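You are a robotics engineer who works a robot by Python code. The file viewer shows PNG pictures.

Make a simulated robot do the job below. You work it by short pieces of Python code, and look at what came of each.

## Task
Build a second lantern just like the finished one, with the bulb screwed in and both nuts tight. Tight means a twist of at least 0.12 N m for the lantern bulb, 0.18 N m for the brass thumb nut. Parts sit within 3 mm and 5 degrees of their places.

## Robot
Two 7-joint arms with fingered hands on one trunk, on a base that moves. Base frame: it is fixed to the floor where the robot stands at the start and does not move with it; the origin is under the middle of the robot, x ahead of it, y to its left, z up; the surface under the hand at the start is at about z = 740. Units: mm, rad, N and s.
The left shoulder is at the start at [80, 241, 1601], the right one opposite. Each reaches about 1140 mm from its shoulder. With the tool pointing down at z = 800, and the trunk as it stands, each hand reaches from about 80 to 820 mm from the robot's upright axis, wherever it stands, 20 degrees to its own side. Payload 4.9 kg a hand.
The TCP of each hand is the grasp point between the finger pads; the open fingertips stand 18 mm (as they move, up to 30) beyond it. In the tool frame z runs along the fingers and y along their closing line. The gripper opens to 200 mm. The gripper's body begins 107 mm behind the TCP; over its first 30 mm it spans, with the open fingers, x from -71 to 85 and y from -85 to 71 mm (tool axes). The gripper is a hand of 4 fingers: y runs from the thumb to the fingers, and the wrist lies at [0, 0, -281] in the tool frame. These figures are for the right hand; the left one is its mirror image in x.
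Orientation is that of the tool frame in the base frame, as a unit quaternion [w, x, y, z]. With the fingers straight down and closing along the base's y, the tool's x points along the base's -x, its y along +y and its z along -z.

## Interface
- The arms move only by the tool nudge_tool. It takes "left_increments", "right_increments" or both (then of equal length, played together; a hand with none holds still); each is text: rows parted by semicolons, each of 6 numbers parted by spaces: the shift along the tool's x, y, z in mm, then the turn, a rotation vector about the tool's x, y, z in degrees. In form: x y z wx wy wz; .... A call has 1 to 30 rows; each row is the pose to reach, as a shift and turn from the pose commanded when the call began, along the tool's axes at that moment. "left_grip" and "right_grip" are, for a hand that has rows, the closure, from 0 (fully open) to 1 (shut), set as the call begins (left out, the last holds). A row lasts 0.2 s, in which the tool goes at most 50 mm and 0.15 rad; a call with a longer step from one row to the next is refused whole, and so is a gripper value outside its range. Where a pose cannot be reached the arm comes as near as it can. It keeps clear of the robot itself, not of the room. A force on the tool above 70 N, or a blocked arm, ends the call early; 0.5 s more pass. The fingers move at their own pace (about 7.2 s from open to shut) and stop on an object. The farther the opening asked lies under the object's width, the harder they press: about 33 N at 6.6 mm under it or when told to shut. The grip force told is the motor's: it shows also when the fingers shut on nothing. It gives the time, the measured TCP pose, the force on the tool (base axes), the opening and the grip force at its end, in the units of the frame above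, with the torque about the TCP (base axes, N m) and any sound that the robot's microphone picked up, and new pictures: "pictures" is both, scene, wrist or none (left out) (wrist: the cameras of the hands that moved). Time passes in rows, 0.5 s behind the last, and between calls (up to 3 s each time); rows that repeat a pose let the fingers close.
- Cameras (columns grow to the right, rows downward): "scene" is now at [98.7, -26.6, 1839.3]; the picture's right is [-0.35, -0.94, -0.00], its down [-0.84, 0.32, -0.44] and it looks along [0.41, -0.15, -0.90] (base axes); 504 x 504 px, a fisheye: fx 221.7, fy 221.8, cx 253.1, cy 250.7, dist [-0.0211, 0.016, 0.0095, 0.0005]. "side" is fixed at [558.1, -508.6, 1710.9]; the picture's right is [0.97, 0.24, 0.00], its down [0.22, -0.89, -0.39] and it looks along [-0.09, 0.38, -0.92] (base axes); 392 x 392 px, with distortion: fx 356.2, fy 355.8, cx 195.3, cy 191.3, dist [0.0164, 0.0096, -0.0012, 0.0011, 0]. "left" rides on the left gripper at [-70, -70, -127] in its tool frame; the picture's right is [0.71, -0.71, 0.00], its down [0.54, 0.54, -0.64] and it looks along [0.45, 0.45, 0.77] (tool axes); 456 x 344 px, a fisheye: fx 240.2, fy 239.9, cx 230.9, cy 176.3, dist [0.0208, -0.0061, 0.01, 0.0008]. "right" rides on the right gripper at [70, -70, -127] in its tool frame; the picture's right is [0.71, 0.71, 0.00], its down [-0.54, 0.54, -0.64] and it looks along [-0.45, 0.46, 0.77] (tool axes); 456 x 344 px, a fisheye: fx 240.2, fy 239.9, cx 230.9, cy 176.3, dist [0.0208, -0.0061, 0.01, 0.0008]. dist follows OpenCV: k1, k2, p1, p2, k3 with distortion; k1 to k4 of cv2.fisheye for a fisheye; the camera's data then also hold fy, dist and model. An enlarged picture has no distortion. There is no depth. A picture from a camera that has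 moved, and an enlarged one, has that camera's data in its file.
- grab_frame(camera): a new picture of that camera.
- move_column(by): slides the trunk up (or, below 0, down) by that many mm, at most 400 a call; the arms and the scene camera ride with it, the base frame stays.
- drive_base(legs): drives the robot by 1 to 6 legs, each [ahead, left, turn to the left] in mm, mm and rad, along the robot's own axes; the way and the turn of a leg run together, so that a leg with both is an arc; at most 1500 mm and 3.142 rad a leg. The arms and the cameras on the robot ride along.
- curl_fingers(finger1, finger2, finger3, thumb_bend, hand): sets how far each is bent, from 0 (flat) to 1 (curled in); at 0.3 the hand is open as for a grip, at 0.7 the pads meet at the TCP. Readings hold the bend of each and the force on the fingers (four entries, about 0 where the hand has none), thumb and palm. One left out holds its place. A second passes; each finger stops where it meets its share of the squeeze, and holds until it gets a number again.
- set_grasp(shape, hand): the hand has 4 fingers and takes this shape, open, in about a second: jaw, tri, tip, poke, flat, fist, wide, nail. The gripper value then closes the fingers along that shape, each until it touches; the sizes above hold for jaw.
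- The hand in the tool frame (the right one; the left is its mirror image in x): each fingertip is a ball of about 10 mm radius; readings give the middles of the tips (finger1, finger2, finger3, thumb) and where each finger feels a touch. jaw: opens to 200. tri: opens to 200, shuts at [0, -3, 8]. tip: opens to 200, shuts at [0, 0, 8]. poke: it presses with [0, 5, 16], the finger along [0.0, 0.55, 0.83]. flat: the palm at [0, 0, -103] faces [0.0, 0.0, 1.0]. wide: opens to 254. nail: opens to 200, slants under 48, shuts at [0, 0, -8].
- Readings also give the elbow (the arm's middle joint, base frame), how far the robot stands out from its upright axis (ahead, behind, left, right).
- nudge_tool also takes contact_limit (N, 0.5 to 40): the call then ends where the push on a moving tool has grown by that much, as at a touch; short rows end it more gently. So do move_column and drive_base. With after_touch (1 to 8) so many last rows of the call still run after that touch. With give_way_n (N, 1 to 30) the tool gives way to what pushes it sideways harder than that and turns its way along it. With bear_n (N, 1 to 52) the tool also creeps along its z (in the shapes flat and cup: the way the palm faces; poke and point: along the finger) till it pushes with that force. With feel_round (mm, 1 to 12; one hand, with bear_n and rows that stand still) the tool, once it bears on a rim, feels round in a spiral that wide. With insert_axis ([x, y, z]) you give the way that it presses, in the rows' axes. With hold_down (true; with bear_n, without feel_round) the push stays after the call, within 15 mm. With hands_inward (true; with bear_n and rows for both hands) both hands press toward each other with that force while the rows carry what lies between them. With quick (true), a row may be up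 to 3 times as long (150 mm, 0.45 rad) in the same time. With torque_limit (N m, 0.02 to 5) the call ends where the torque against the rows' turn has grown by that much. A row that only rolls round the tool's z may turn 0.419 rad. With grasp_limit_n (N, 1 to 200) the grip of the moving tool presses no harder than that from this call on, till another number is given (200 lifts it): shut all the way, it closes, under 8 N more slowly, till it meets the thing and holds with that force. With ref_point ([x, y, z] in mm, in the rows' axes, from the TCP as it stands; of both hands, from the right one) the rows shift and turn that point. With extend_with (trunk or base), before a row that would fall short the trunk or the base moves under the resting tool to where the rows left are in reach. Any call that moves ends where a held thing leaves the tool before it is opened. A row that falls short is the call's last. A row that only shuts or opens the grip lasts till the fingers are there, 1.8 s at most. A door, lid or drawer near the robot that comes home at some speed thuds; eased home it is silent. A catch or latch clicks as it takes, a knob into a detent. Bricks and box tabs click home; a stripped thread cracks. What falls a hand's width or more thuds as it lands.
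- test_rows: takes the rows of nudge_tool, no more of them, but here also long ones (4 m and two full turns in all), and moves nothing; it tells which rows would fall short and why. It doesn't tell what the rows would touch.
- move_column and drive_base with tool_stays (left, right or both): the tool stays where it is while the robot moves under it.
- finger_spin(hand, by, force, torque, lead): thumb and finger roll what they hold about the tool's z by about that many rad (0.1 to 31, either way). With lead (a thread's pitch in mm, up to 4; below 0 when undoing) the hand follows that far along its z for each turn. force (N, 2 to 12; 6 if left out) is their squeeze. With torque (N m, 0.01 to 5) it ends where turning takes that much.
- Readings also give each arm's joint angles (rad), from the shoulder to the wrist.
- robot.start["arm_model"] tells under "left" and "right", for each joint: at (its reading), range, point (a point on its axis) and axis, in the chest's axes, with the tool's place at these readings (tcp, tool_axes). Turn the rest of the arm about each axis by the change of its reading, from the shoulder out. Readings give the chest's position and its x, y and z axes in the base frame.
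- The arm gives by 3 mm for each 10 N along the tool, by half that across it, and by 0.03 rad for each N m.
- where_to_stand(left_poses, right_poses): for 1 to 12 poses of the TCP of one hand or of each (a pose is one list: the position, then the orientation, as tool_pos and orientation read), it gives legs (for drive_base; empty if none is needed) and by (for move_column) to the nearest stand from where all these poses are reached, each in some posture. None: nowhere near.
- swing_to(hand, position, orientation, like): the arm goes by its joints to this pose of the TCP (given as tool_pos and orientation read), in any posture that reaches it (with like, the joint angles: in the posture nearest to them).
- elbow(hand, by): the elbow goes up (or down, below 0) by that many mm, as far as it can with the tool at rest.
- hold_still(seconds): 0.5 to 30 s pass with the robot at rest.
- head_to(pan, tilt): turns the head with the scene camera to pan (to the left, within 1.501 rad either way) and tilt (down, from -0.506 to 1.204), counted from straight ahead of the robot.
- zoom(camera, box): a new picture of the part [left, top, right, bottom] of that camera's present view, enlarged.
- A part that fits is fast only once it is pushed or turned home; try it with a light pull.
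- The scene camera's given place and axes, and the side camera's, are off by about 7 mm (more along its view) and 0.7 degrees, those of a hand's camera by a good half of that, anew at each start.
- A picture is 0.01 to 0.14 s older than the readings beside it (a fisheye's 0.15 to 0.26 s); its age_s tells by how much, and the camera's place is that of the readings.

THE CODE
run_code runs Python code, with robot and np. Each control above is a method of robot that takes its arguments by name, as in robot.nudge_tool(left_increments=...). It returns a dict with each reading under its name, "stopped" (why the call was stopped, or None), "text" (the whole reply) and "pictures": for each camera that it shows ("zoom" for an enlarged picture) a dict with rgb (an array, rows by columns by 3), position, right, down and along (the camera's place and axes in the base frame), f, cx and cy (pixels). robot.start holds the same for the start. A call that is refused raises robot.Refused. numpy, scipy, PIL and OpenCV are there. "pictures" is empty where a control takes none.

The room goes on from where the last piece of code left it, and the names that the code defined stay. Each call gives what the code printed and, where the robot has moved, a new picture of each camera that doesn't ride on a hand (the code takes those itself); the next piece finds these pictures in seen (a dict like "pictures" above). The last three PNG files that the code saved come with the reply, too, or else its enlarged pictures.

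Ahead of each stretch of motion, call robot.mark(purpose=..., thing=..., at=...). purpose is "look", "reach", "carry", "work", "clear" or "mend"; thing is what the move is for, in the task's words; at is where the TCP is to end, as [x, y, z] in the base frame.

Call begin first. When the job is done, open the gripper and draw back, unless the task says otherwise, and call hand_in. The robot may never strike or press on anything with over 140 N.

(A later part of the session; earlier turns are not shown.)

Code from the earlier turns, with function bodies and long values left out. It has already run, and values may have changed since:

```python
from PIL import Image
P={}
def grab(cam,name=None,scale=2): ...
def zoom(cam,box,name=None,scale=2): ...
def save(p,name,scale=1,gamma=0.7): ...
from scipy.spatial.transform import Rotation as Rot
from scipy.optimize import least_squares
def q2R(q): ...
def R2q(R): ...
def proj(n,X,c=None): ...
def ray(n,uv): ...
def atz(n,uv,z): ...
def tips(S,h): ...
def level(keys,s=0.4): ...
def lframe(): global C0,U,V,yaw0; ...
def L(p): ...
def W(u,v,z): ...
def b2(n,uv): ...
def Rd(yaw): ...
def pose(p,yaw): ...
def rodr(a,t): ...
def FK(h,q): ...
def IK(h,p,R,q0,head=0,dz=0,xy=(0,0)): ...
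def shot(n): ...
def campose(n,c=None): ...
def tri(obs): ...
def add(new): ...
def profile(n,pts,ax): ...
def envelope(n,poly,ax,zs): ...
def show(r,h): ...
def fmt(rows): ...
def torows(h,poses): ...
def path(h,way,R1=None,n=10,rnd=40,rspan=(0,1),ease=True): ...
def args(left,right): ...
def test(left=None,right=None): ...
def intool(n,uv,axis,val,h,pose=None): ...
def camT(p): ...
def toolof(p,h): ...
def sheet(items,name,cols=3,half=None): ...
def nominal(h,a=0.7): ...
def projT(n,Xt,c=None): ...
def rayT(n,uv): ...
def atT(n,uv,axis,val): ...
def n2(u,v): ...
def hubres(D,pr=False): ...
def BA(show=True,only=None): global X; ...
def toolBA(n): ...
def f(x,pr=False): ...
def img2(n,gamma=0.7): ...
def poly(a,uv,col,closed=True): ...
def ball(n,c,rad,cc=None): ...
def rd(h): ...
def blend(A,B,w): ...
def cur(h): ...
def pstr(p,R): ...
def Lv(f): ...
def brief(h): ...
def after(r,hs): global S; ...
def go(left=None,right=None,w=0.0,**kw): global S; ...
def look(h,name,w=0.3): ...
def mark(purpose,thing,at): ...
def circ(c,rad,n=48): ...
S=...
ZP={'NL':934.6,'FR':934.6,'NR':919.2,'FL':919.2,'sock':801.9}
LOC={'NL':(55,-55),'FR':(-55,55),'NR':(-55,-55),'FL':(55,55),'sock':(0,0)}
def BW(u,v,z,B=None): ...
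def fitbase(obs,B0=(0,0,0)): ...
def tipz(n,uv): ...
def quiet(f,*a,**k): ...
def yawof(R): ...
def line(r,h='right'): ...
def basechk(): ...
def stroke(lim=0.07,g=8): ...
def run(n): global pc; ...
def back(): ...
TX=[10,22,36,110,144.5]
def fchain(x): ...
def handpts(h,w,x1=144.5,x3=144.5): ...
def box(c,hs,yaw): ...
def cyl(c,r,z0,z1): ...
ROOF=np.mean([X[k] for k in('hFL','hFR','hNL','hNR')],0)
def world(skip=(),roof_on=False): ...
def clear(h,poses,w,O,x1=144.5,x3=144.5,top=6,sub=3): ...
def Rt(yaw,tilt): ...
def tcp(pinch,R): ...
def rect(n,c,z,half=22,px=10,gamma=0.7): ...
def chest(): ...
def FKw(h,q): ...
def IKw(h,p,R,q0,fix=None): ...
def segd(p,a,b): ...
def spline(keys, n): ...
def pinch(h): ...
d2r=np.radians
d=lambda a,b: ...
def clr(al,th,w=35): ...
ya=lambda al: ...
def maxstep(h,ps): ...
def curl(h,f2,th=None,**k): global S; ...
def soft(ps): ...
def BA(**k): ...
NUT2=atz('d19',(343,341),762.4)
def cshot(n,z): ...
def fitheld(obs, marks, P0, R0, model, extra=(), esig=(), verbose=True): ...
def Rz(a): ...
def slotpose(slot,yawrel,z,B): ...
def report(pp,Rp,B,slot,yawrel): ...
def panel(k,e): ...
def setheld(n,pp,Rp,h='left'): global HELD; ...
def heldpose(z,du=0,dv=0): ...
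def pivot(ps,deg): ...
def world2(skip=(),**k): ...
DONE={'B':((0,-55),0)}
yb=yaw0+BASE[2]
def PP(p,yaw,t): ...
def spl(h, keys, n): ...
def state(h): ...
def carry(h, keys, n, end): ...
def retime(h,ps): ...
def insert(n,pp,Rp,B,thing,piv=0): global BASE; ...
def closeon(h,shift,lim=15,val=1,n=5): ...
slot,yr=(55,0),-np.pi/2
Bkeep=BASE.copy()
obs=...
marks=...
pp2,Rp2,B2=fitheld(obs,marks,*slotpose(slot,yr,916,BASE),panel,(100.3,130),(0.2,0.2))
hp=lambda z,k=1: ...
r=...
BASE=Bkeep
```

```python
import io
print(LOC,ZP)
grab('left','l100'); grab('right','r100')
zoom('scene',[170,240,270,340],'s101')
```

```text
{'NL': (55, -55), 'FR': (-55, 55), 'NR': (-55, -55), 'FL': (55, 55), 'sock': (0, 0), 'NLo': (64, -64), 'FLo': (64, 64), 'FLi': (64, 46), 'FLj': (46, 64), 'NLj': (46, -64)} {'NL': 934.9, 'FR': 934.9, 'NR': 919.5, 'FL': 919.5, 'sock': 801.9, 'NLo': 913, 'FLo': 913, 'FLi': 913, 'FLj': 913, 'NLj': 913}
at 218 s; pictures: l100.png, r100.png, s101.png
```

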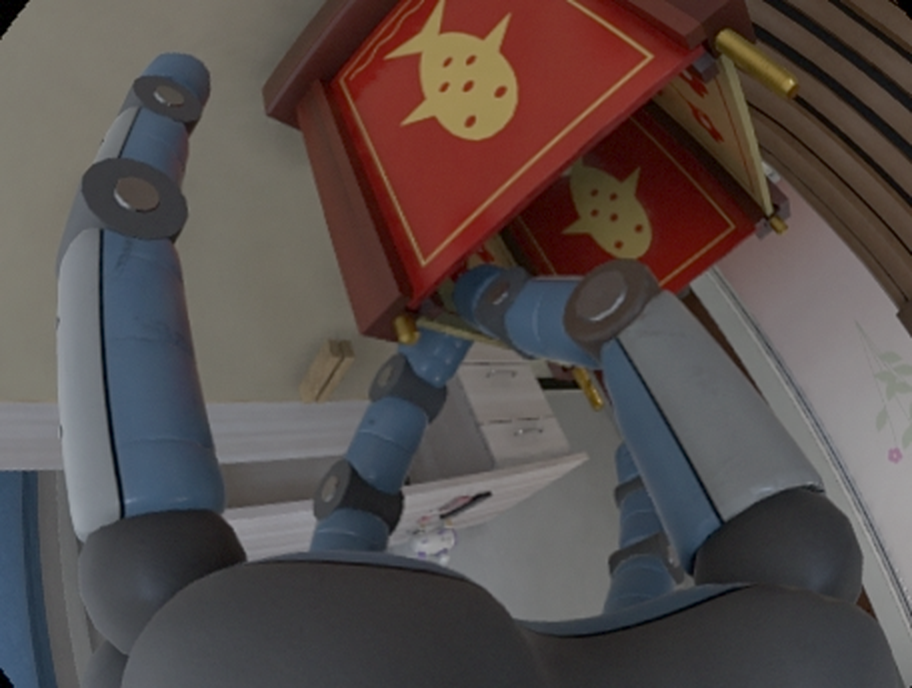

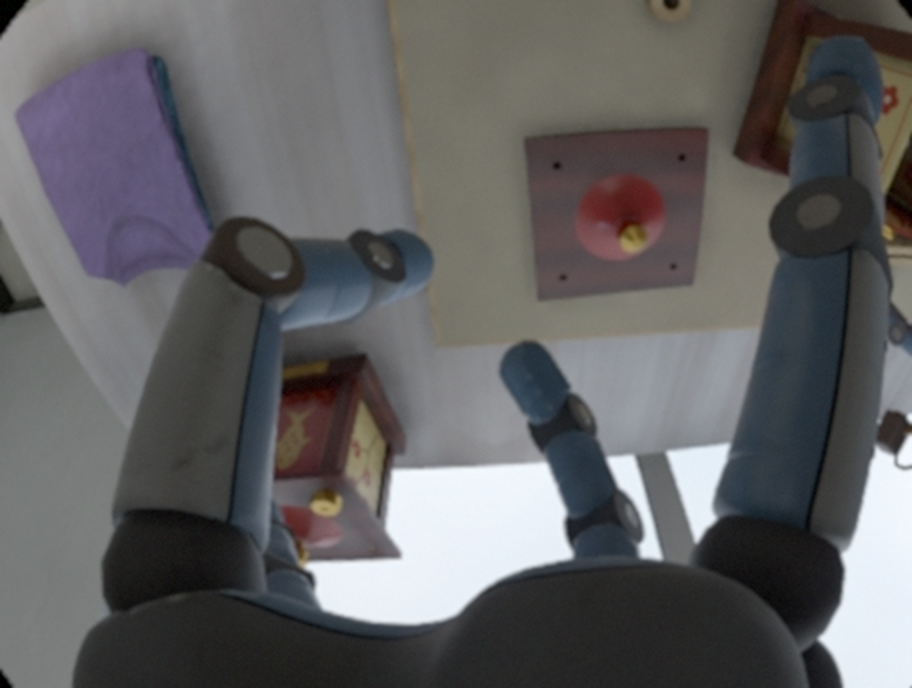

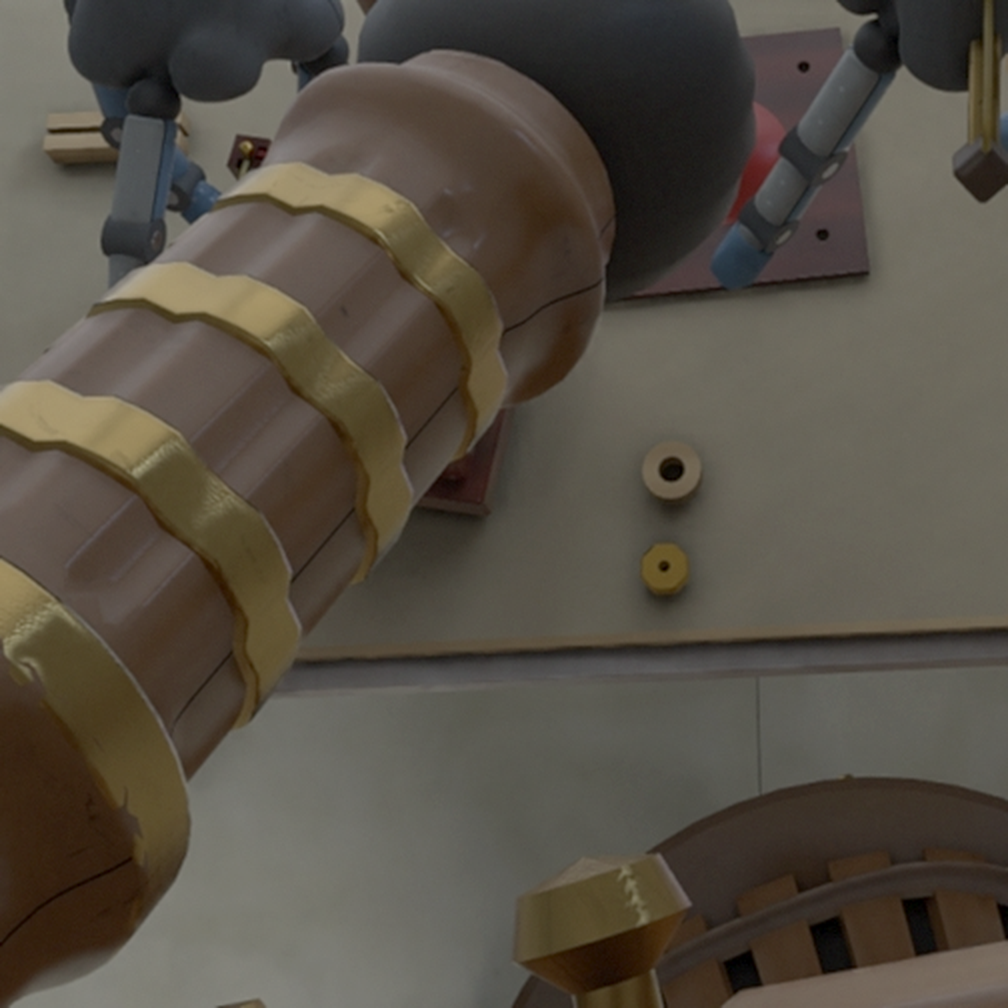

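```python
from PIL import ImageDraw
save(P['r40'],'r40v.png',2)
print(L(campose('r40')[0]), L(campose('r39')[0]))
save(P['r39'],'r39v.png',2)
uv=proj('r100',X['knob']-[0,0,25])/2
zoom('right',[uv[0]-55,uv[1]-55,uv[0]+55,uv[1]+55],'r101')
print(TX)
```

```text
[-142.05 -283.56  811.98] [-142.05 -283.56  811.98]
[10, 22, 36, 110, 144.5]
at 218 s; pictures: r40v.png, r39v.png, r101.png
```

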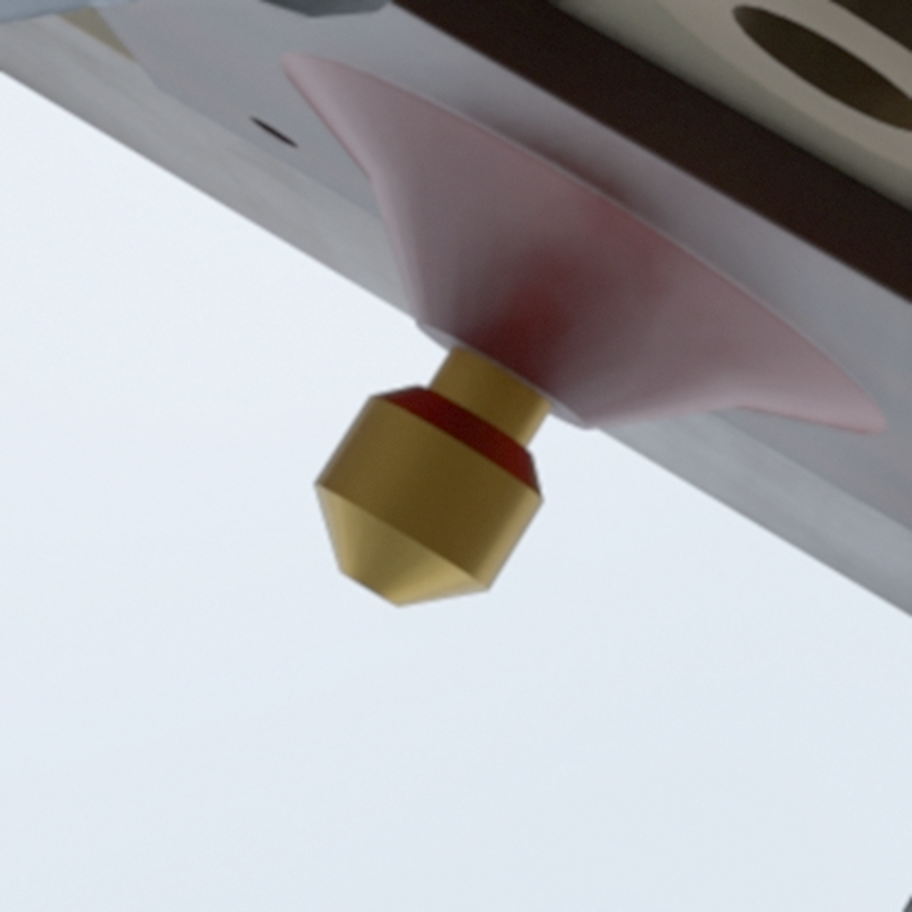

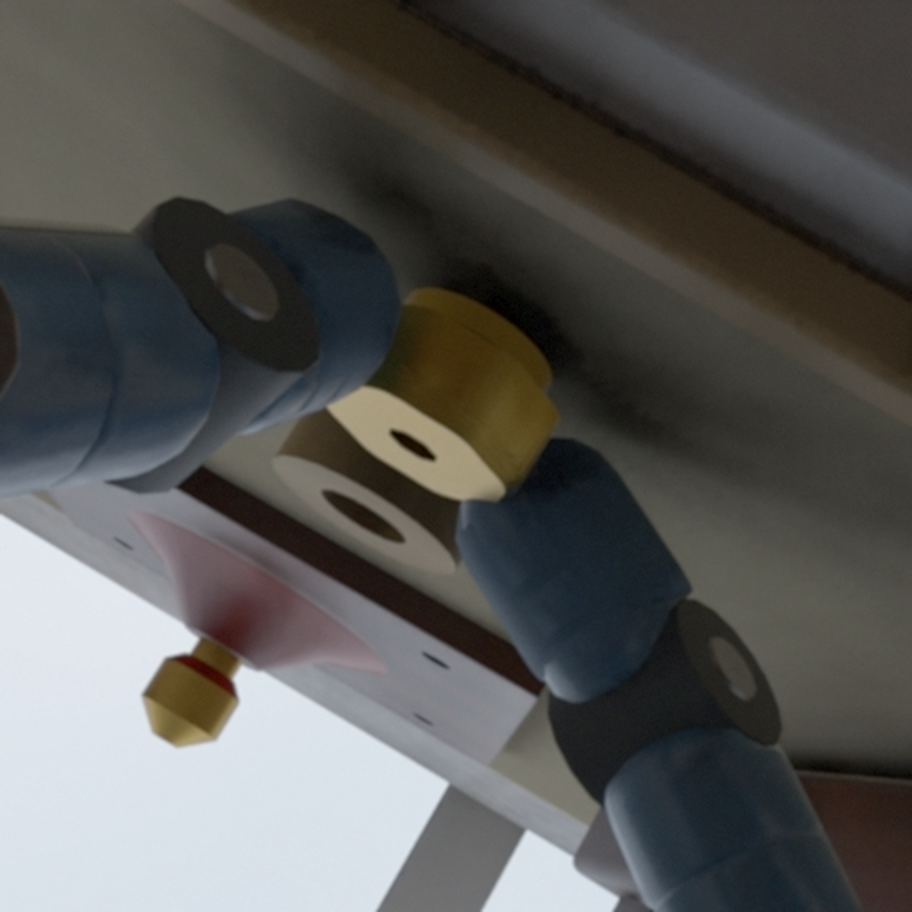

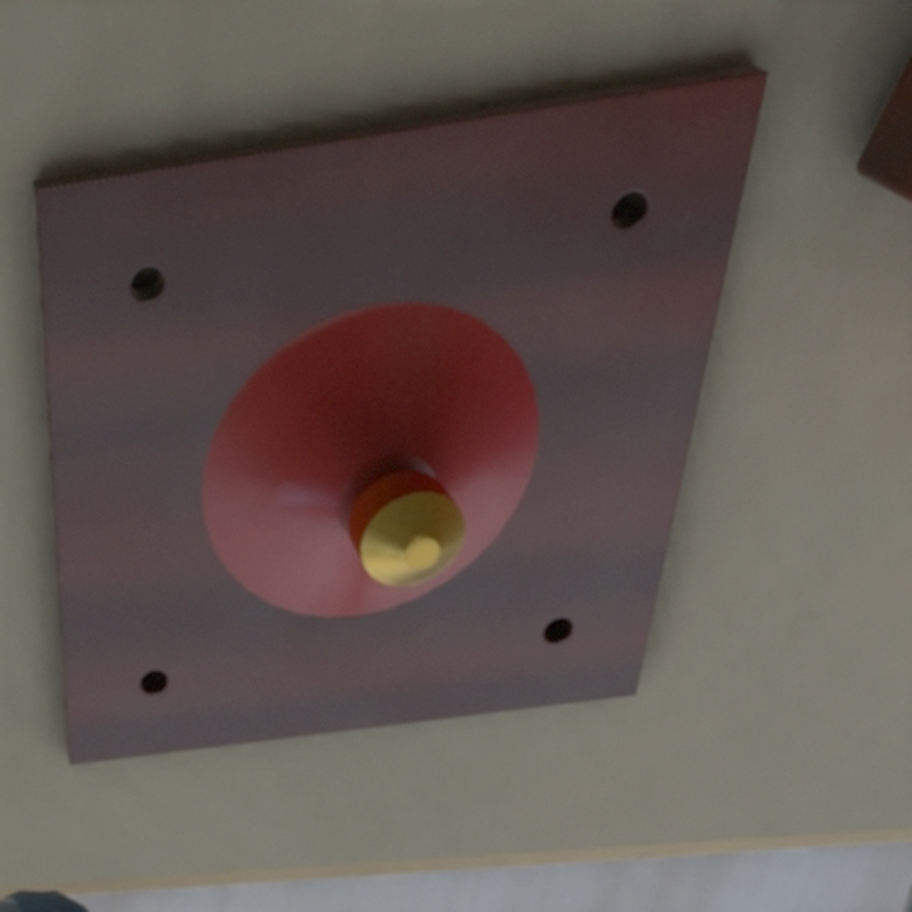

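```python
t,_=campose('r40'); nrm=(X['knob']-t)*[1,1,0]; nrm/=np.linalg.norm(nrm); side=np.cross([0,0,1],nrm)
def onpl(uv):
    t,d=ray('r40',uv); q=t+d*((X['knob']-t)@nrm)/(d@nrm); return np.array([(q-X['knob'])@side,q[2]])
for nm,a,b in [('top',(341,572),(398,605)),('bandtop',(315,486),(489,588)),('bandbot',(371,397),(543,496)),('cham',(412,386),(533,457)),('neck',(440,370),(538,430)),('conetop',(415,324),(592,428)),('conemid',(370,177),(738,406)),('conebot',(283,60),(886,425))]:
    A,B=onpl(a),onpl(b); print(nm,'r',abs(A[0]-B[0])/2,'z',(A[1]+B[1])/2,'c',(A[0]+B[0])/2)
for k,uv in dict(hNR=(147,284),hNL=(629,209),hFL=(558,630),hFR=(154,682),cNR=(35,187),cNL=(766,71),cFL=(636,694),cFR=(70,763)).items():
    print(k,L(atz('r101',uv,756.3)),L(X[k]))
print(L(atz('r101',(422,552),803.3)))
```

```text
top r 3.8151236032011244 z 803.4976133797315 c 0.10641880874440024
bandtop r 11.732352393110773 z 796.5452849684309 c 0.14735020208856486
bandbot r 11.621616318691897 z 784.3194474505283 c -0.03354741383256865
cham r 8.23395663716757 z 780.8936771152843 c -0.06771521540483771
neck r 6.75970495860916 z 777.7427582451808 c 0.2259528588837867
conetop r 12.094727615006535 z 774.4515849993418 c 0.19004886938094323
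conemid r 25.7141652906422 z 762.8028779794802 c 0.02763018064337608
conebot r 41.97682830132161 z 755.8962526092876 c 0.21810414561230118
hNR [-248.15   65.97  756.3 ] [-248.51   67.78  756.52]
hNL [-139.1    58.55  756.3 ] [-138.61   60.63  756.45]
hFL [-131.82  167.88  756.3 ] [-131.35  170.38  756.48]
hFR [-240.96  175.26  756.3 ] [-241.24  177.74  756.27]
cNR [-274.56   42.26  756.3 ] [-274.27   44.94  756.17]
cNL [-116.45   32.17  756.3 ] [-115.85   34.09  756.39]
cFL [-105.62  190.4   756.3 ] [-105.16  193.09  756.38]
cFR [-263.99  200.7   756.3 ] [-263.89  203.71  756.34]
[-189.79  116.44  803.3 ]
at 218 s; pictures: none, as the robot has not moved
```

```python
DONE['A']=((55,0),-np.pi/2)
KPROF=np.array([(0,0),(42,0),(25.7,7),(12.1,18.5),(6.8,18.5),(6.8,25),(8.2,25),(11.7,28.3),(11.7,40.5),(3.8,47.5),(0,47.5)])
def revolve(c,z0,prof):
    def f(p):
        q=np.c_[np.linalg.norm(p[:,:2]-np.array(c)[:2],axis=1),p[:,2]-z0]; best=np.full(len(q),1e9)
        for a,b in zip(prof[:-1],prof[1:]):
            t=np.clip(((q-a)@(b-a))/((b-a)@(b-a)),0,1); best=np.minimum(best,np.linalg.norm(q-a-t[:,None]*(b-a),axis=1))
        ins=(q[:,1]>0)&(q[:,1]<prof[-1,1])&(q[:,0]<np.interp(q[:,1],prof[1:-1,1]+np.arange(len(prof)-2)*1e-6,prof[1:-1,0]))
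        return np.where(ins,-best,best)
    return f
def world3(skip=(),roof_on=False):
    O=world2(tuple(skip)+('knob','knobtop','cone'),roof_on=roof_on)
    if 'knob' not in skip: O['knob']=revolve(*((BW(0,0,0),920.7) if roof_on else (ROOF,756)),KPROF)
    return O
def clear4(h,poses,w,O,**k): return clear(h,poses,w,O,x1=w/2+10,x3=w/2+10,**k)
# screw clearance with four fingers
for w in (25,33,36):
  for z in (932,936,940):
    ps=[PP(BW(55,-55,z),yaw0+a,0) for a in np.radians(np.arange(0,100,5))]
    print(w,z,clear4('left',ps,w,world3(('studNL','postNL'),True),top=2))
N1=W(119.3,-124.8,0); yN1=yaw0-d2r(6)
p0,y0,t0=state('left')
keysL=[(0.16,p0+[0,0,32],y0,t0),(0.42,W(58,10,985),y0+d2r(14),t0-12),(0.75,W(100,-85,995),yN1-d2r(25),2),(1,W(119.3,-124.8,975),yN1,0)]
pl=[cur('left')]+retime('left',spl('left',keysL,19))
print(len(pl),maxstep('left',pl),clear('left',pl,22,world3()))
yK=yaw0+d2r(3.8-180)
pr=spl('right',[(0.5,W(-255,80,950),yaw0-d2r(158),0),(1,W(-190,119,870),yK,0)],len(pl))
print(maxstep('right',pr),clear4('right',pr,200,world3()))
test(pl,pr)
print(clear4('left',[pl[-1]]*2,200,world3()))
for z in (940,900,860,820,790,760):
    print(z,[(w,clear4('left',[PP(N1+[0,0,z],yN1,0)]*2,w,world3(('nut1','table')),top=1)) for w in (36,80,120,160)])
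```

```text
25 932 [('roof', (1.5, 'f12', 19.0)), ('knob', (5.3, 'f31', 6.7))]
25 936 [('roof', (5.5, 'f12', 19.0)), ('knob', (8.0, 'f31', 6.7))]
25 940 [('roof', (9.5, 'f12', 19.0)), ('knob', (10.7, 'f31', 6.7))]
33 932 [('roof', (1.5, 'f22', 19.0)), ('knob', (3.1, 'f31', 6.7))]
33 936 [('roof', (5.5, 'f22', 19.0)), ('knob', (5.7, 'f31', 6.7))]
33 940 [('knob', (8.5, 'f31', 6.7)), ('roof', (9.5, 'f22', 19.0))]
36 932 [('roof', (1.5, 'f22', 19.0)), ('knob', (2.2, 'f31', 6.7))]
36 936 [('knob', (4.9, 'f31', 6.7)), ('roof', (5.5, 'f22', 19.0))]
36 940 [('knob', (7.4, 'f31', 6.7)), ('roof', (9.5, 'f22', 19.0))]
22 (np.float64(13.76280144132547), np.float64(0.13272292963946222)) [('inA', (8.9, 'f22', 0.0)), ('inC', (15.4, 'th1', 0.0)), ('postFL', (17.3, 'f22', 0.0)), ('studFL', (27.0, 'f22', 1.3)), ('studFR', (34.6, 'th0', 0.0)), ('bulbtip', (38.1, 'th2', 0.0))]
(np.float64(10.941927996939873), np.float64(0.02907867629030205)) [('postFR', (35.9, 'f12', 16.3)), ('studFR', (45.6, 'f12', 16.3)), ('inC', (49.9, 'f12', 17.0)), ('inD', (51.7, 'f12', 16.3)), ('base', (93.8, 'f12', 21.0)), ('roof', (108.1, 'f22', 21.0))]
every row is in reach
left fingertips at the last pose, as now bent (base frame): [[611.0, 12.0, 976.0], [506.0, -42.0, 974.0], [412.0, -110.0, 976.0], [514.0, -57.0, 975.0]]
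right fingertips at the last pose, as now bent (base frame): [[520.0, -338.0, 891.0], [433.0, -455.0, 873.0], [302.0, -527.0, 894.0], [392.0, -408.0, 873.0]]
[('studNL', (53.7, 'th2', 1.0)), ('postNL', (65.5, 'th2', 0.0)), ('inA', (70.3, 'th2', 1.0)), ('inB', (76.2, 'th2', 1.0)), ('postNR', (89.4, 'f32', 1.0)), ('studNR', (91.9, 'f32', 1.0))]
940 [(36, [('studNL', (55.2, 'th1', 1.0))]), (80, [('postNL', (44.3, 'th2', 1.0))]), (120, [('studNL', (36.9, 'th2', 1.0))]), (160, [('studNL', (34.4, 'th2', 1.0))])]
900 [(36, [('studNL', (37.5, 'th0', 1.0))]), (80, [('postNL', (31.3, 'th1', 1.0))]), (120, [('postNL', (26.8, 'th2', 0.0))]), (160, [('postNL', (27.7, 'th2', 1.0))])]
860 [(36, [('postNL', (25.4, 'th0', 0.0))]), (80, [('postNL', (24.4, 'th0', 1.0))]), (120, [('postNL', (25.0, 'th0', 0.0))]), (160, [('postNL', (26.0, 'th0', 1.0))])]
820 [(36, [('studNL', (24.1, 'palm', 1.0))]), (80, [('postNL', (24.1, 'th0', 0.0))]), (120, [('postNL', (24.1, 'th0', 0.0))]), (160, [('studNL', (24.1, 'palm', 1.0))])]
790 [(36, [('postNL', (15.9, 'palm', 1.0))]), (80, [('postNL', (15.9, 'palm', 1.0))]), (120, [('postNL', (15.9, 'palm', 1.0))]), (160, [('postNL', (15.9, 'palm', 1.0))])]
760 [(36, [('postNL', (15.9, 'palm', 1.0))]), (80, [('standA', (11.0, 'th2', 0.0))]), (120, [('standA', (7.8, 'th2', 1.0))]), (160, [('standA', (9.8, 'th2', 0.0))])]
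at 218 s; pictures: scene, side
```

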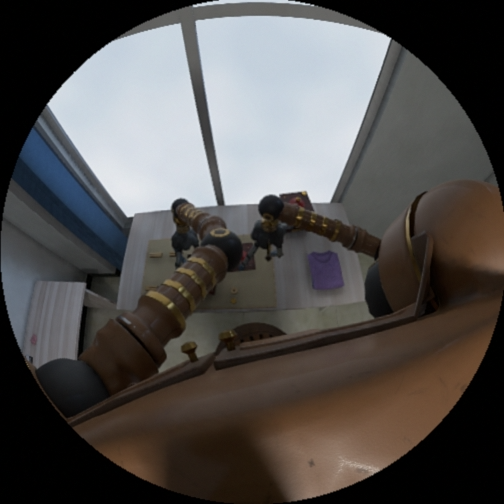

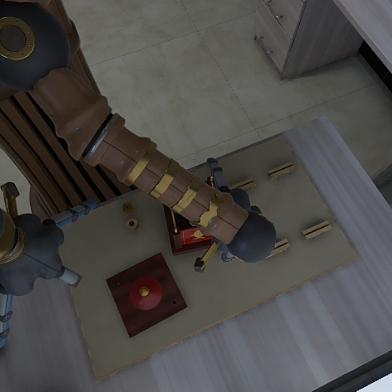

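```python
mark('reach','roof',pr[-1][0])
r=robot.set_grasp(shape='jaw',hand='right'); after(r,['right']); print(r['right_fingertips'])
pl2=[cur('left')]+pl; pr2=spl('right',[(0.5,W(-255,80,945),yaw0-d2r(158),0),(1,W(-190,119,850),yK,0)],len(pl2))
mark('clear','paper panel',pl2[-1][0])
go(left=pl2,right=pr2,left_grip=0.89,right_grip=0.80)
print(S['right_fingertips'],S['left_elbow'],S['right_elbow'])
grab('left','l102'); grab('right','r102')
zoom('side',[120,150,270,300],'d102')
```

```text
t 219.0 stopped None
right read L [-320.45   39.95 1010.8 ] yaw -140.35 lean [ 0.11 -0.12] | cmd L [-319.82   40.5  1009.03] yaw -140.08 lean [ 0.06 -0.04]
   F [-1.   -0.01 -0.2 ] M [-0.05  0.05  0.  ] w 192.5 gf 0.0 [0.0, 0.0, 0.0, 0.1, 0.0, 0.0] tips [-0.1, 108.1, 8.8] [1.0, -109.8, 8.6] q [ 1.33  0.79 -1.99  2.12  0.71 -1.7   0.53]
  * left_touch [None, [-0.4, 1.7, 7.7], None, [0.3, -0.7, 6.8]]
[[109.9, 0.0, 8.2], [-0.1, 108.1, 8.8], [-110.8, 0.4, 8.4], [1.0, -109.8, 8.6]]
t 224.9 stopped None
left read L [ 119.97 -124.27  982.5 ] yaw -6.11 lean [-0.15  0.06] | cmd L [ 119.3 -124.8  983.2] yaw -6.00 lean [ 0. -0.]
   F [ 0.7  -0.09 -0.7 ] M [ 0.02 -0.02  0.  ] w 22.0 gf 0.0 [0.0, 0.0, 0.0, 0.0, 0.0, 0.1] tips [-0.4, 20.1, 7.9] [0.0, -20.2, 8.0] q [-1.    1.31  2.29  2.12 -0.91 -1.15  1.36]
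right read L [-189.88  119.12  859.3 ] yaw -176.21 lean [-0.11 -0.03] | cmd L [-190.   119.   858.2] yaw -176.20 lean [0. 0.]
   F [-0.12 -0.34  0.2 ] M [-0.03 -0.02 -0.04] w 40.0 gf 0.1 [0.0, 0.0, 0.0, 0.1, 0.1, 0.0] tips [-0.8, 29.5, 8.2] [-0.2, -29.0, 8.5] q [ 0.82  0.51 -1.57  1.49  0.5  -1.5   0.96]
[[29.9, -1.1, 7.8], [-0.8, 29.5, 8.2], [-28.9, 0.1, 8.2], [-0.2, -29.0, 8.5]] [222.0, -275.4, 1457.5] [0.5, -451.6, 1209.6]
at 225 s; pictures: scene, side, l102.png, r102.png, d102.png
```

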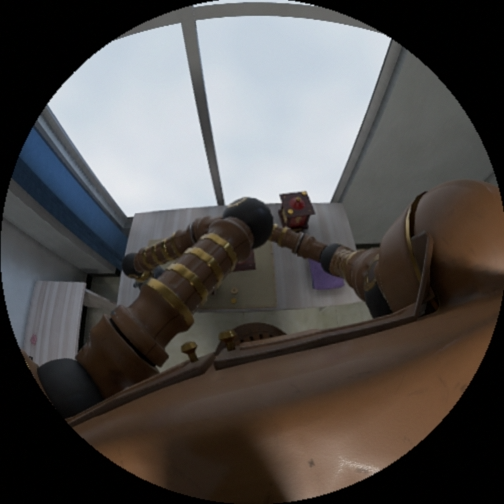

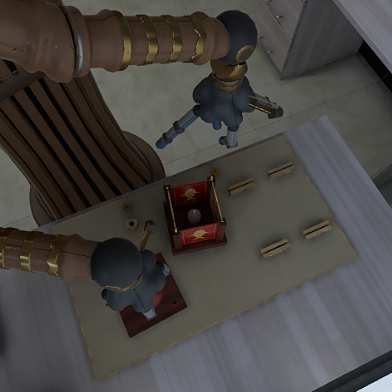

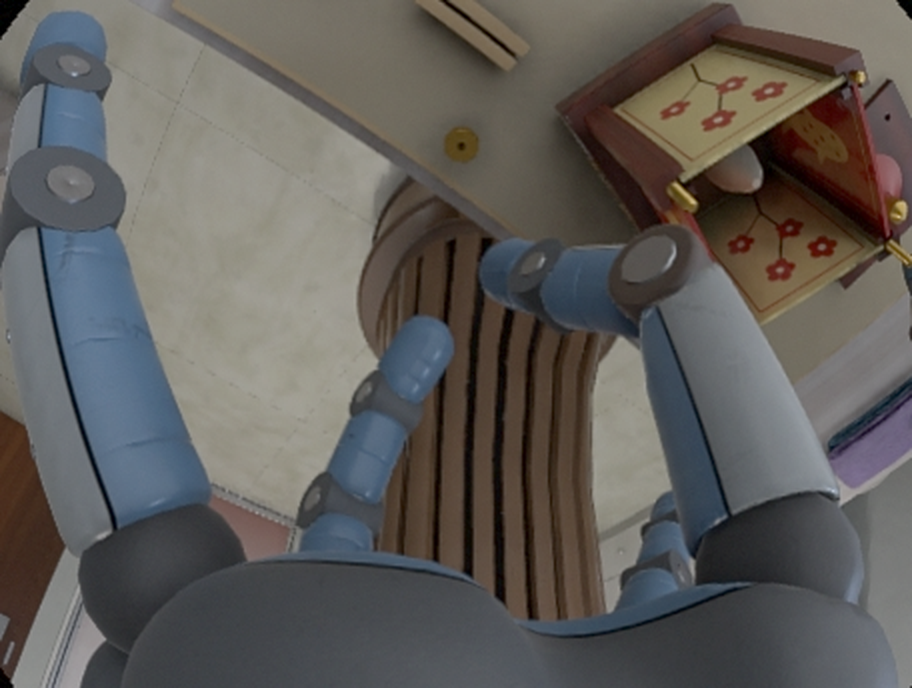

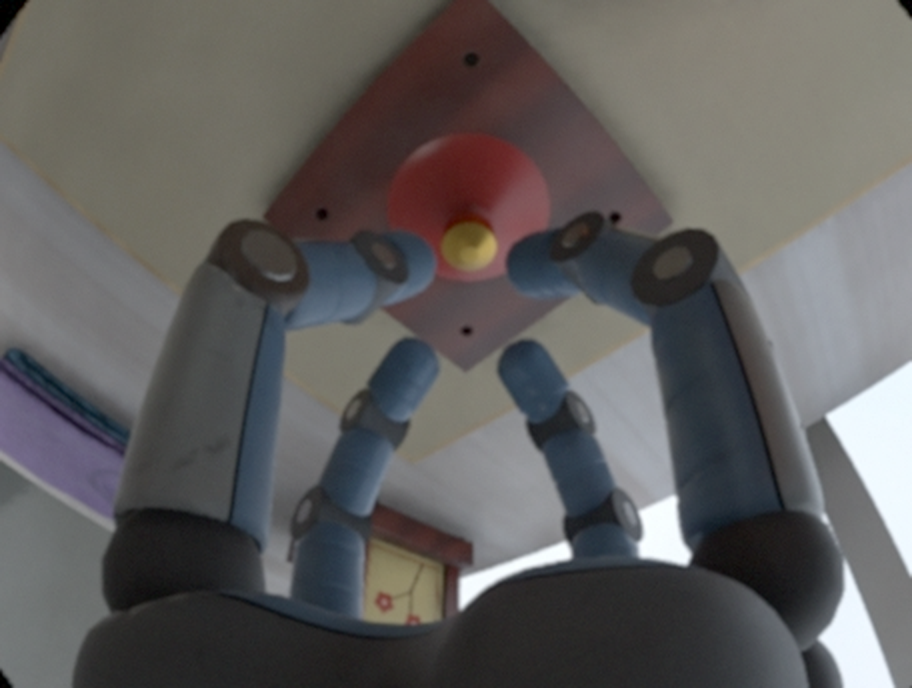

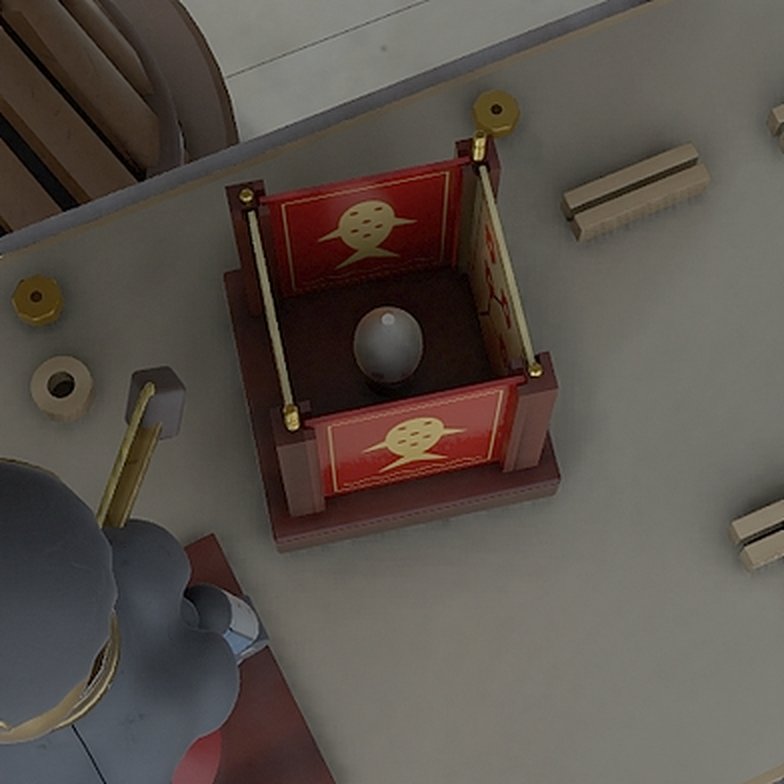

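```python
AM=robot.start['arm_model']
print(AM['left'])
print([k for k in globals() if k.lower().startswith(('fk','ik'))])
print(S['chest position'],S['chest axes'],S['left_joint angles'],S['right_joint angles'])
print([ (k,S[k]) for k in S if 'allow' in k])
```

```text
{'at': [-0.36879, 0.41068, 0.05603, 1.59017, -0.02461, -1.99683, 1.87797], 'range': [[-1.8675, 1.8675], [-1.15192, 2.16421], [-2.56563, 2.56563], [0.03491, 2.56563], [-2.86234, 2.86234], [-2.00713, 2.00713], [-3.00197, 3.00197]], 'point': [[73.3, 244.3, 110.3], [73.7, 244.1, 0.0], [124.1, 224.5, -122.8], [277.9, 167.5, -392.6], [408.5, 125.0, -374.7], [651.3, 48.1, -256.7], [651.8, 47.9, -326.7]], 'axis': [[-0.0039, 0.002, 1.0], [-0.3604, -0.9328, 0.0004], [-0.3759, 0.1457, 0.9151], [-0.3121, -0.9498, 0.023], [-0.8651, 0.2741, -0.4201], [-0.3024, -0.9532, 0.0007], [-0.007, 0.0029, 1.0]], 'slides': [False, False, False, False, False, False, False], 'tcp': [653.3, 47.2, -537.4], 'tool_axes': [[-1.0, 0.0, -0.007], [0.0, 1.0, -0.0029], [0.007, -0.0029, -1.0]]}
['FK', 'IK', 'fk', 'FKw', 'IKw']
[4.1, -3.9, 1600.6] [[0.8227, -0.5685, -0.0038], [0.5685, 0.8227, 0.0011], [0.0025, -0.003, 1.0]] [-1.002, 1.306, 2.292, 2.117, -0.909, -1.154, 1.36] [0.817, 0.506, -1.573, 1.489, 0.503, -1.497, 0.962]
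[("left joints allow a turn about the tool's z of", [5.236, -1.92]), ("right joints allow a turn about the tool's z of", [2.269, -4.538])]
at 225 s; pictures: none, as the robot has not moved
```

```python
def scan(h,pose,q,vals):
    for v in vals:
        q,e=IKw(h,*pose,q,fix=(2,v)); print('  q',np.round(q,2),'err %.1f'%e,'elbow',np.round(L(FKw(h,q)[2])))
ql=np.array(S['left_joint angles']); qr=np.array(S['right_joint angles'])
for nm,ps in [('hover',cur('left')),('nut1',PP(N1+[0,0,760],yN1,0)),('stud',PP(BW(55,-55,940),yN1,0))]:
    print(nm); scan('left',ps,ql,np.arange(2.3,-2.4,-0.45))
for nm,ps in [('roofon',PP(BW(0,0,985),yb-np.pi,0)),('nut2',PP(W(-155.5,-122.8,760),yaw0-d2r(45),0)),('studFR',PP(BW(-55,55,940),yaw0-d2r(45),0))]:
    print(nm); scan('right',ps,qr,np.arange(-2.1,-0.5,0.4))
```

```text
hover
  q [-0.99  1.32  2.3   2.1  -0.93 -1.12  1.37] err 0.0 elbow [-244. -122. 1465.]
  q [-1.55  0.62  2.06  2.1  -0.55 -1.75  2.02] err 0.9 elbow [-219. -360. 1226.]
  q [-1.55  0.61  2.05  2.1  -0.55 -1.76  2.03] err 2.9 elbow [-216. -361. 1223.]
  q [-1.55  0.6   2.04  2.09 -0.55 -1.77  2.04] err 5.0 elbow [-212. -362. 1220.]
  q [-1.55  0.58  2.02  2.09 -0.54 -1.79  2.06] err 7.2 elbow [-207. -363. 1218.]
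  q [-1.55  0.57  2.01  2.08 -0.54 -1.8   2.07] err 9.5 elbow [-203. -365. 1215.]
  q [-1.55  0.56  2.    2.08 -0.53 -1.81  2.09] err 11.8 elbow [-197. -366. 1212.]
  q [-1.55  0.54  1.99  2.07 -0.52 -1.83  2.1 ] err 14.4 elbow [-192. -368. 1208.]
  q [-1.55  0.52  1.97  2.06 -0.51 -1.84  2.12] err 17.1 elbow [-185. -370. 1205.]
  q [-1.55  0.5   1.95  2.06 -0.5  -1.86  2.14] err 20.2 elbow [-177. -372. 1201.]
  q [-1.55  0.47  1.93  2.05 -0.48 -1.89  2.17] err 23.8 elbow [-167. -375. 1196.]
nut1
  q [-1.15  0.82  2.3   1.58 -0.67 -1.07  1.74] err 0.0 elbow [-208. -245. 1275.]
  q [-1.55  0.5   2.19  1.58 -0.42 -1.3   2.15] err 1.7 elbow [-171. -379. 1196.]
  q [-1.55  0.49  2.17  1.57 -0.42 -1.31  2.16] err 4.0 elbow [-167. -380. 1194.]
  q [-1.55  0.47  2.16  1.56 -0.41 -1.32  2.17] err 6.4 elbow [-163. -381. 1192.]
  q [-1.55  0.46  2.14  1.56 -0.41 -1.33  2.19] err 9.0 elbow [-159. -383. 1190.]
  q [-1.55  0.45  2.13  1.55 -0.4  -1.34  2.21] err 11.7 elbow [-154. -384. 1188.]
  q [-1.55  0.43  2.11  1.54 -0.4  -1.35  2.23] err 14.8 elbow [-148. -385. 1186.]
  q [-1.55  0.41  2.08  1.53 -0.39 -1.37  2.25] err 18.3 elbow [-141. -387. 1183.]
  q [-1.55  0.39  2.05  1.51 -0.37 -1.38  2.28] err 22.5 elbow [-131. -390. 1179.]
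  q [-1.55  0.35  2.01  1.49 -0.35 -1.41  2.33] err 28.7 elbow [-117. -394. 1174.]
  q [ 1.59 -0.47 -0.98  1.56 -0.41 -1.32  2.17] err 6.4 elbow [-163. -381. 1192.]
stud
  q [-1.04  1.34  2.3   1.89 -1.04 -1.    1.63] err 0.0 elbow [-262. -133. 1471.]
  q [-1.58  0.51  1.85  1.89 -0.5  -1.72  2.34] err 0.0 elbow [-187. -374. 1205.]
  q [-1.74  0.22  1.75  1.88 -0.23 -1.84  2.64] err 4.3 elbow [ -84. -420. 1163.]
  q [-1.16 -0.06  0.95  1.89  0.05 -1.86  2.94] err 0.0 elbow [  24. -450. 1153.]
  q [-0.68 -0.04  0.5   1.89  0.02 -1.86  2.91] err 0.0 elbow [  11. -449. 1152.]
  q [-0.22 -0.03  0.05  1.89  0.   -1.86  2.89] err 0.0 elbow [   4. -448. 1152.]
  q [ 0.25 -0.04 -0.4   1.89 -0.02 -1.86  2.87] err 0.0 elbow [  -3. -447. 1152.]
  q [ 0.72 -0.05 -0.85  1.89 -0.04 -1.86  2.84] err 0.0 elbow [ -13. -445. 1153.]
  q [ 1.27 -0.17 -1.3   1.89 -0.17 -1.84  2.7 ] err 0.0 elbow [ -63. -433. 1158.]
  q [ 1.41 -0.22 -1.39  1.88 -0.23 -1.84  2.64] err 4.4 elbow [ -84. -420. 1163.]
  q [ 1.86  0.08 -2.08  1.89  0.07 -1.85  2.97] err 0.6 elbow [  32. -452. 1153.]
roofon
  q [ 0.14  1.35 -2.1   1.64  1.28 -1.07  2.14] err 0.0 elbow [-348.   93. 1481.]
  q [ 0.3   0.92 -1.7   1.64  0.91 -1.51  1.91] err 0.0 elbow [-412.   26. 1326.]
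  q [ 0.26  0.56 -1.3   1.64  0.55 -1.77  1.62] err 0.0 elbow [-406.  -81. 1228.]
  q [ 0.05  0.37 -0.9   1.64  0.3  -1.86  1.41] err 0.0 elbow [-379. -153. 1194.]
nut2
  q [ 0.9   0.51 -2.21  1.59  0.42 -1.29 -0.79] err 0.5 elbow [-541. -142. 1200.]
  q [ 0.9   0.5  -2.2   1.58  0.42 -1.3  -0.8 ] err 2.4 elbow [-539. -144. 1198.]
  q [ 0.9   0.5  -2.19  1.58  0.42 -1.31 -0.81] err 4.4 elbow [-537. -147. 1196.]
  q [ 0.9   0.49 -2.18  1.57  0.42 -1.31 -0.83] err 6.5 elbow [-535. -150. 1195.]
studFR
  q [ 0.31  1.23 -2.1   1.62  1.16 -1.09 -0.55] err 0.0 elbow [-424.   90. 1434.]
  q [ 0.49  0.79 -1.7   1.62  0.78 -1.51 -0.84] err 0.0 elbow [-474.  -10. 1282.]
  q [ 0.45  0.44 -1.3   1.62  0.43 -1.73 -1.15] err 0.0 elbow [-447. -121. 1201.]
  q [ 0.22  0.28 -0.9   1.62  0.22 -1.79 -1.33] err 0.0 elbow [-413. -181. 1178.]
at 225 s; pictures: none, as the robot has not moved
```

```python
uv=proj('r102',X['knob']-[0,0,35])/2
zoom('right',[uv[0]-95,uv[1]-100,uv[0]+95,uv[1]+90],'r103')
zoom('left',[200,0,440,180],'l103')
zoom('side',[150,150,250,250],'d103')
```

```text
at 225 s; pictures: r103.png, l103.png, d103.png
```

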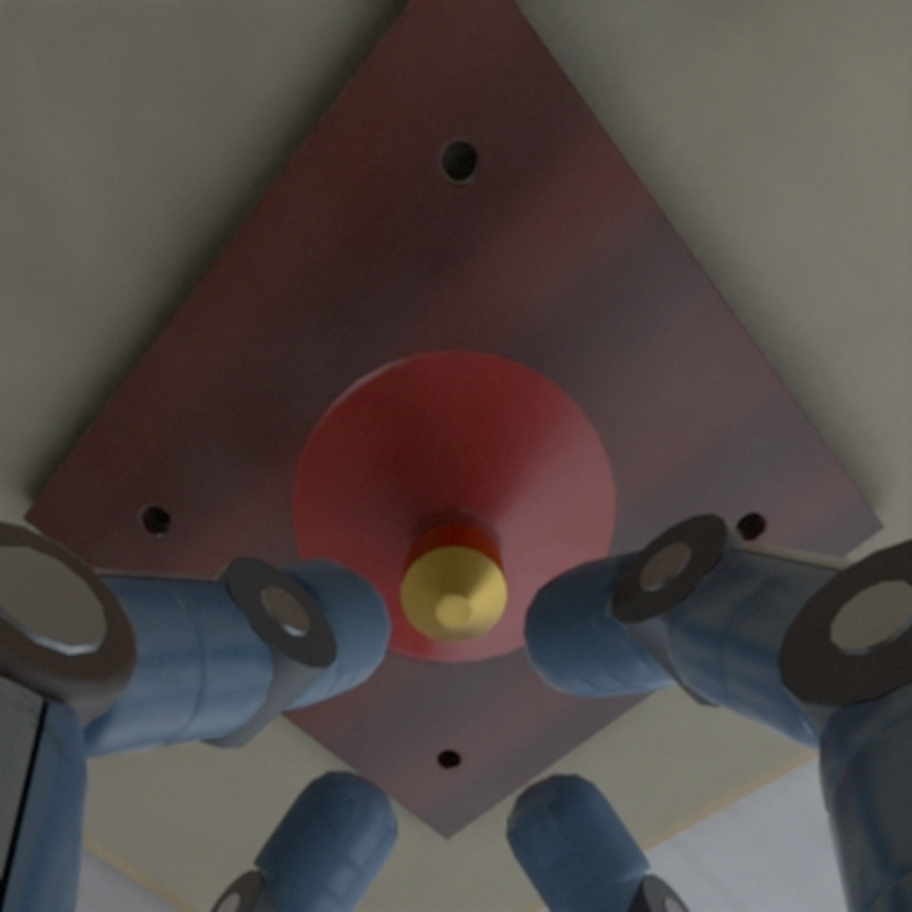

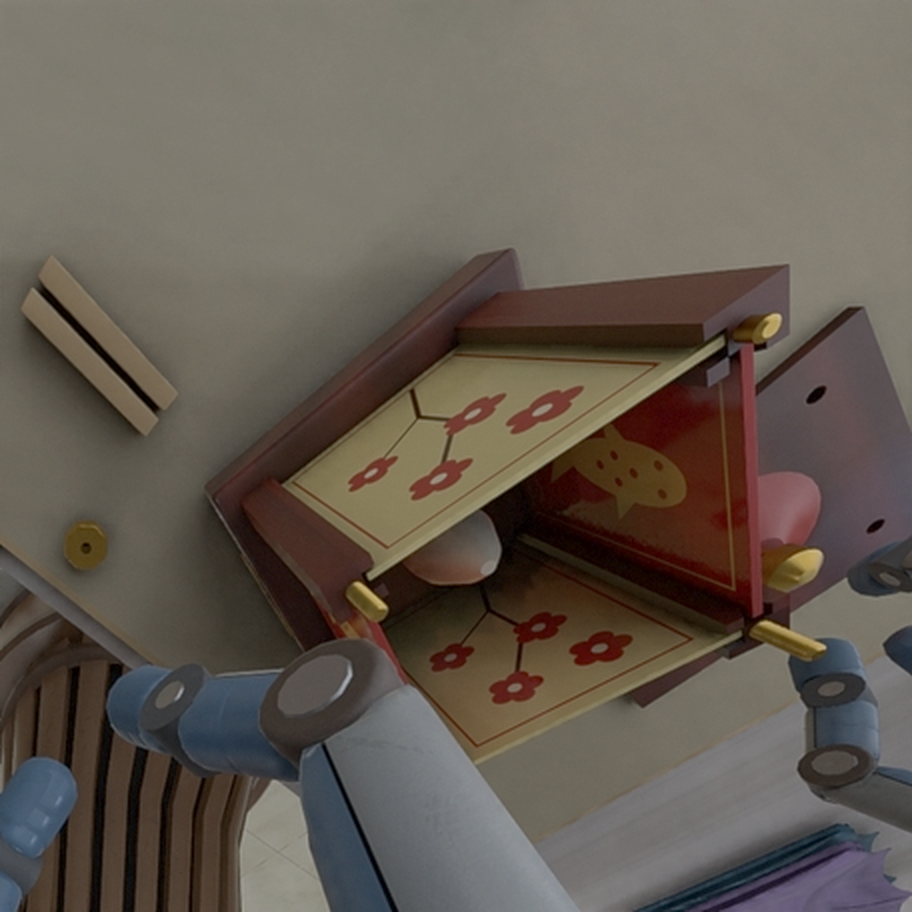

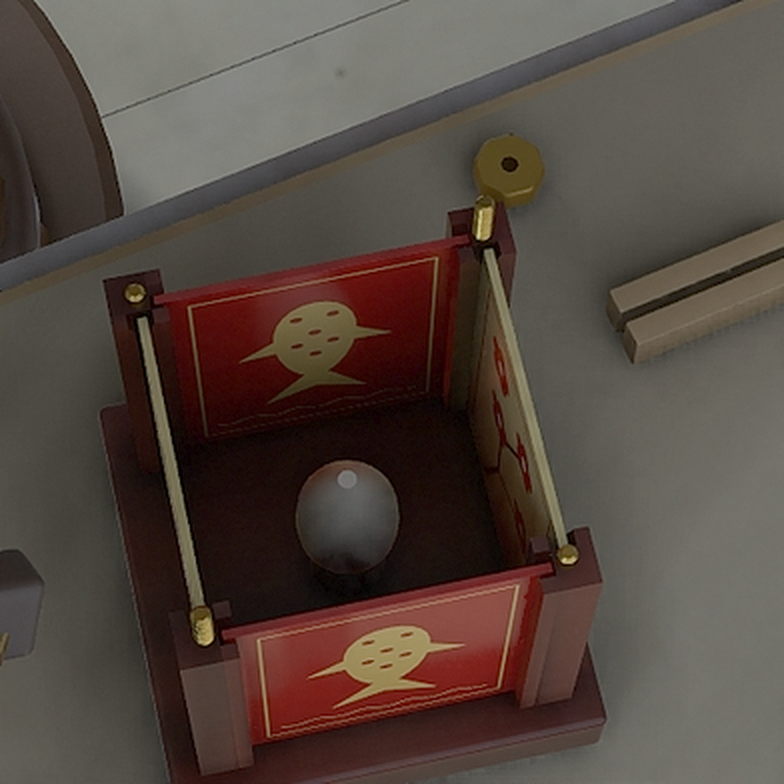

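```python
def pnpT(obs,model,p0,R0=np.eye(3),prior=None):
    # pose of a rigid thing in the tool frame
    def f(x):
        R=Rot.from_rotvec(x[3:]).as_matrix()@R0
        r=np.concatenate([projT(n,x[:3]+R@model(k))-np.array(uv[:2]) for n,k,uv in obs])
        return r if prior is None else np.r_[r,x[3:]/np.array(prior)]
    s=least_squares(f,np.r_[p0,0,0,0]); print('res',np.round(s.fun,1),'\n p',np.round(s.x[:3],2),'rot deg',np.round(np.degrees(s.x[3:]),2))
    return s.x[:3],Rot.from_rotvec(s.x[3:]).as_matrix()@R0
# roof frame: x along its u (left), y = z cross x (near), z up, origin at the middle of the plate's top
RM=dict(hNL=(55,55,0),hFL=(55,-55,0),hFR=(-55,-55,0),hNR=(-55,55,0),cNL=(79.6,79.6,0),cFL=(79.6,-79.6,0),cFR=(-79.6,-79.6,0),cNR=(-79.6,79.6,0),knob=(0,0,47.5))
rmod=lambda k:np.array(RM[k],float)
pt,Rtool=cur('right'); Rr=Rz(yaw0+d2r(3.8))
for k in RM: print(k,np.round(proj('r103',ROOF+Rr@rmod(k))))
obs=[('r103',k,uv) for k,uv in dict(hNL=(459,161),hNR=(155,520),hFL=(751,526),hFR=(449,759),cNR=(24,517),cFL=(883,523),cFR=(448,838),knob=(454,610)).items()]
pR,RR=pnpT(obs,rmod,Rtool.T@(ROOF-pt),Rtool.T@Rr)
print('band middle in tool',pR+RR@[0,0,34.4], 'lantern by cmd',L(pt+Rtool@(pR+RR@[0,0,34.4])))
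print('nut1',L(atz('l103',(86,547),762.5)),L(atz('d103',(509,164),762.5)))
im=np.hstack([rect('l103',X['nut1'],762.5),rect('d103',X['nut1'],762.5),rect('d102',X['nut2'],762.5),rect('s101',X['nut2'],762.5)]); Image.fromarray(im).save('n.png')
```

```text
hNL [454. 166.]
hFL [746. 528.]
hFR [445. 760.]
hNR [151. 521.]
cNL [457. -65.]
cFL [879. 530.]
cFR [444. 841.]
cNR [ 19. 520.]
knob [448. 614.]
res [-0.2  0.2  0.9 -0.9 -0.6 -2.   0.3 -1.3 -0.9  1.1  0.5  2.1 -0.   0.8  0.1 -0.1] 
 p [  0.98   0.39 102.08] rot deg [ 0.04 -0.13  0.01]
band middle in tool [ 1.05  0.41 67.68] lantern by cmd [-188.92  119.34  790.52]
nut1 [ 120.21 -124.53  762.5 ] [ 119.27 -125.44  762.5 ]
at 225 s; pictures: n.png
```

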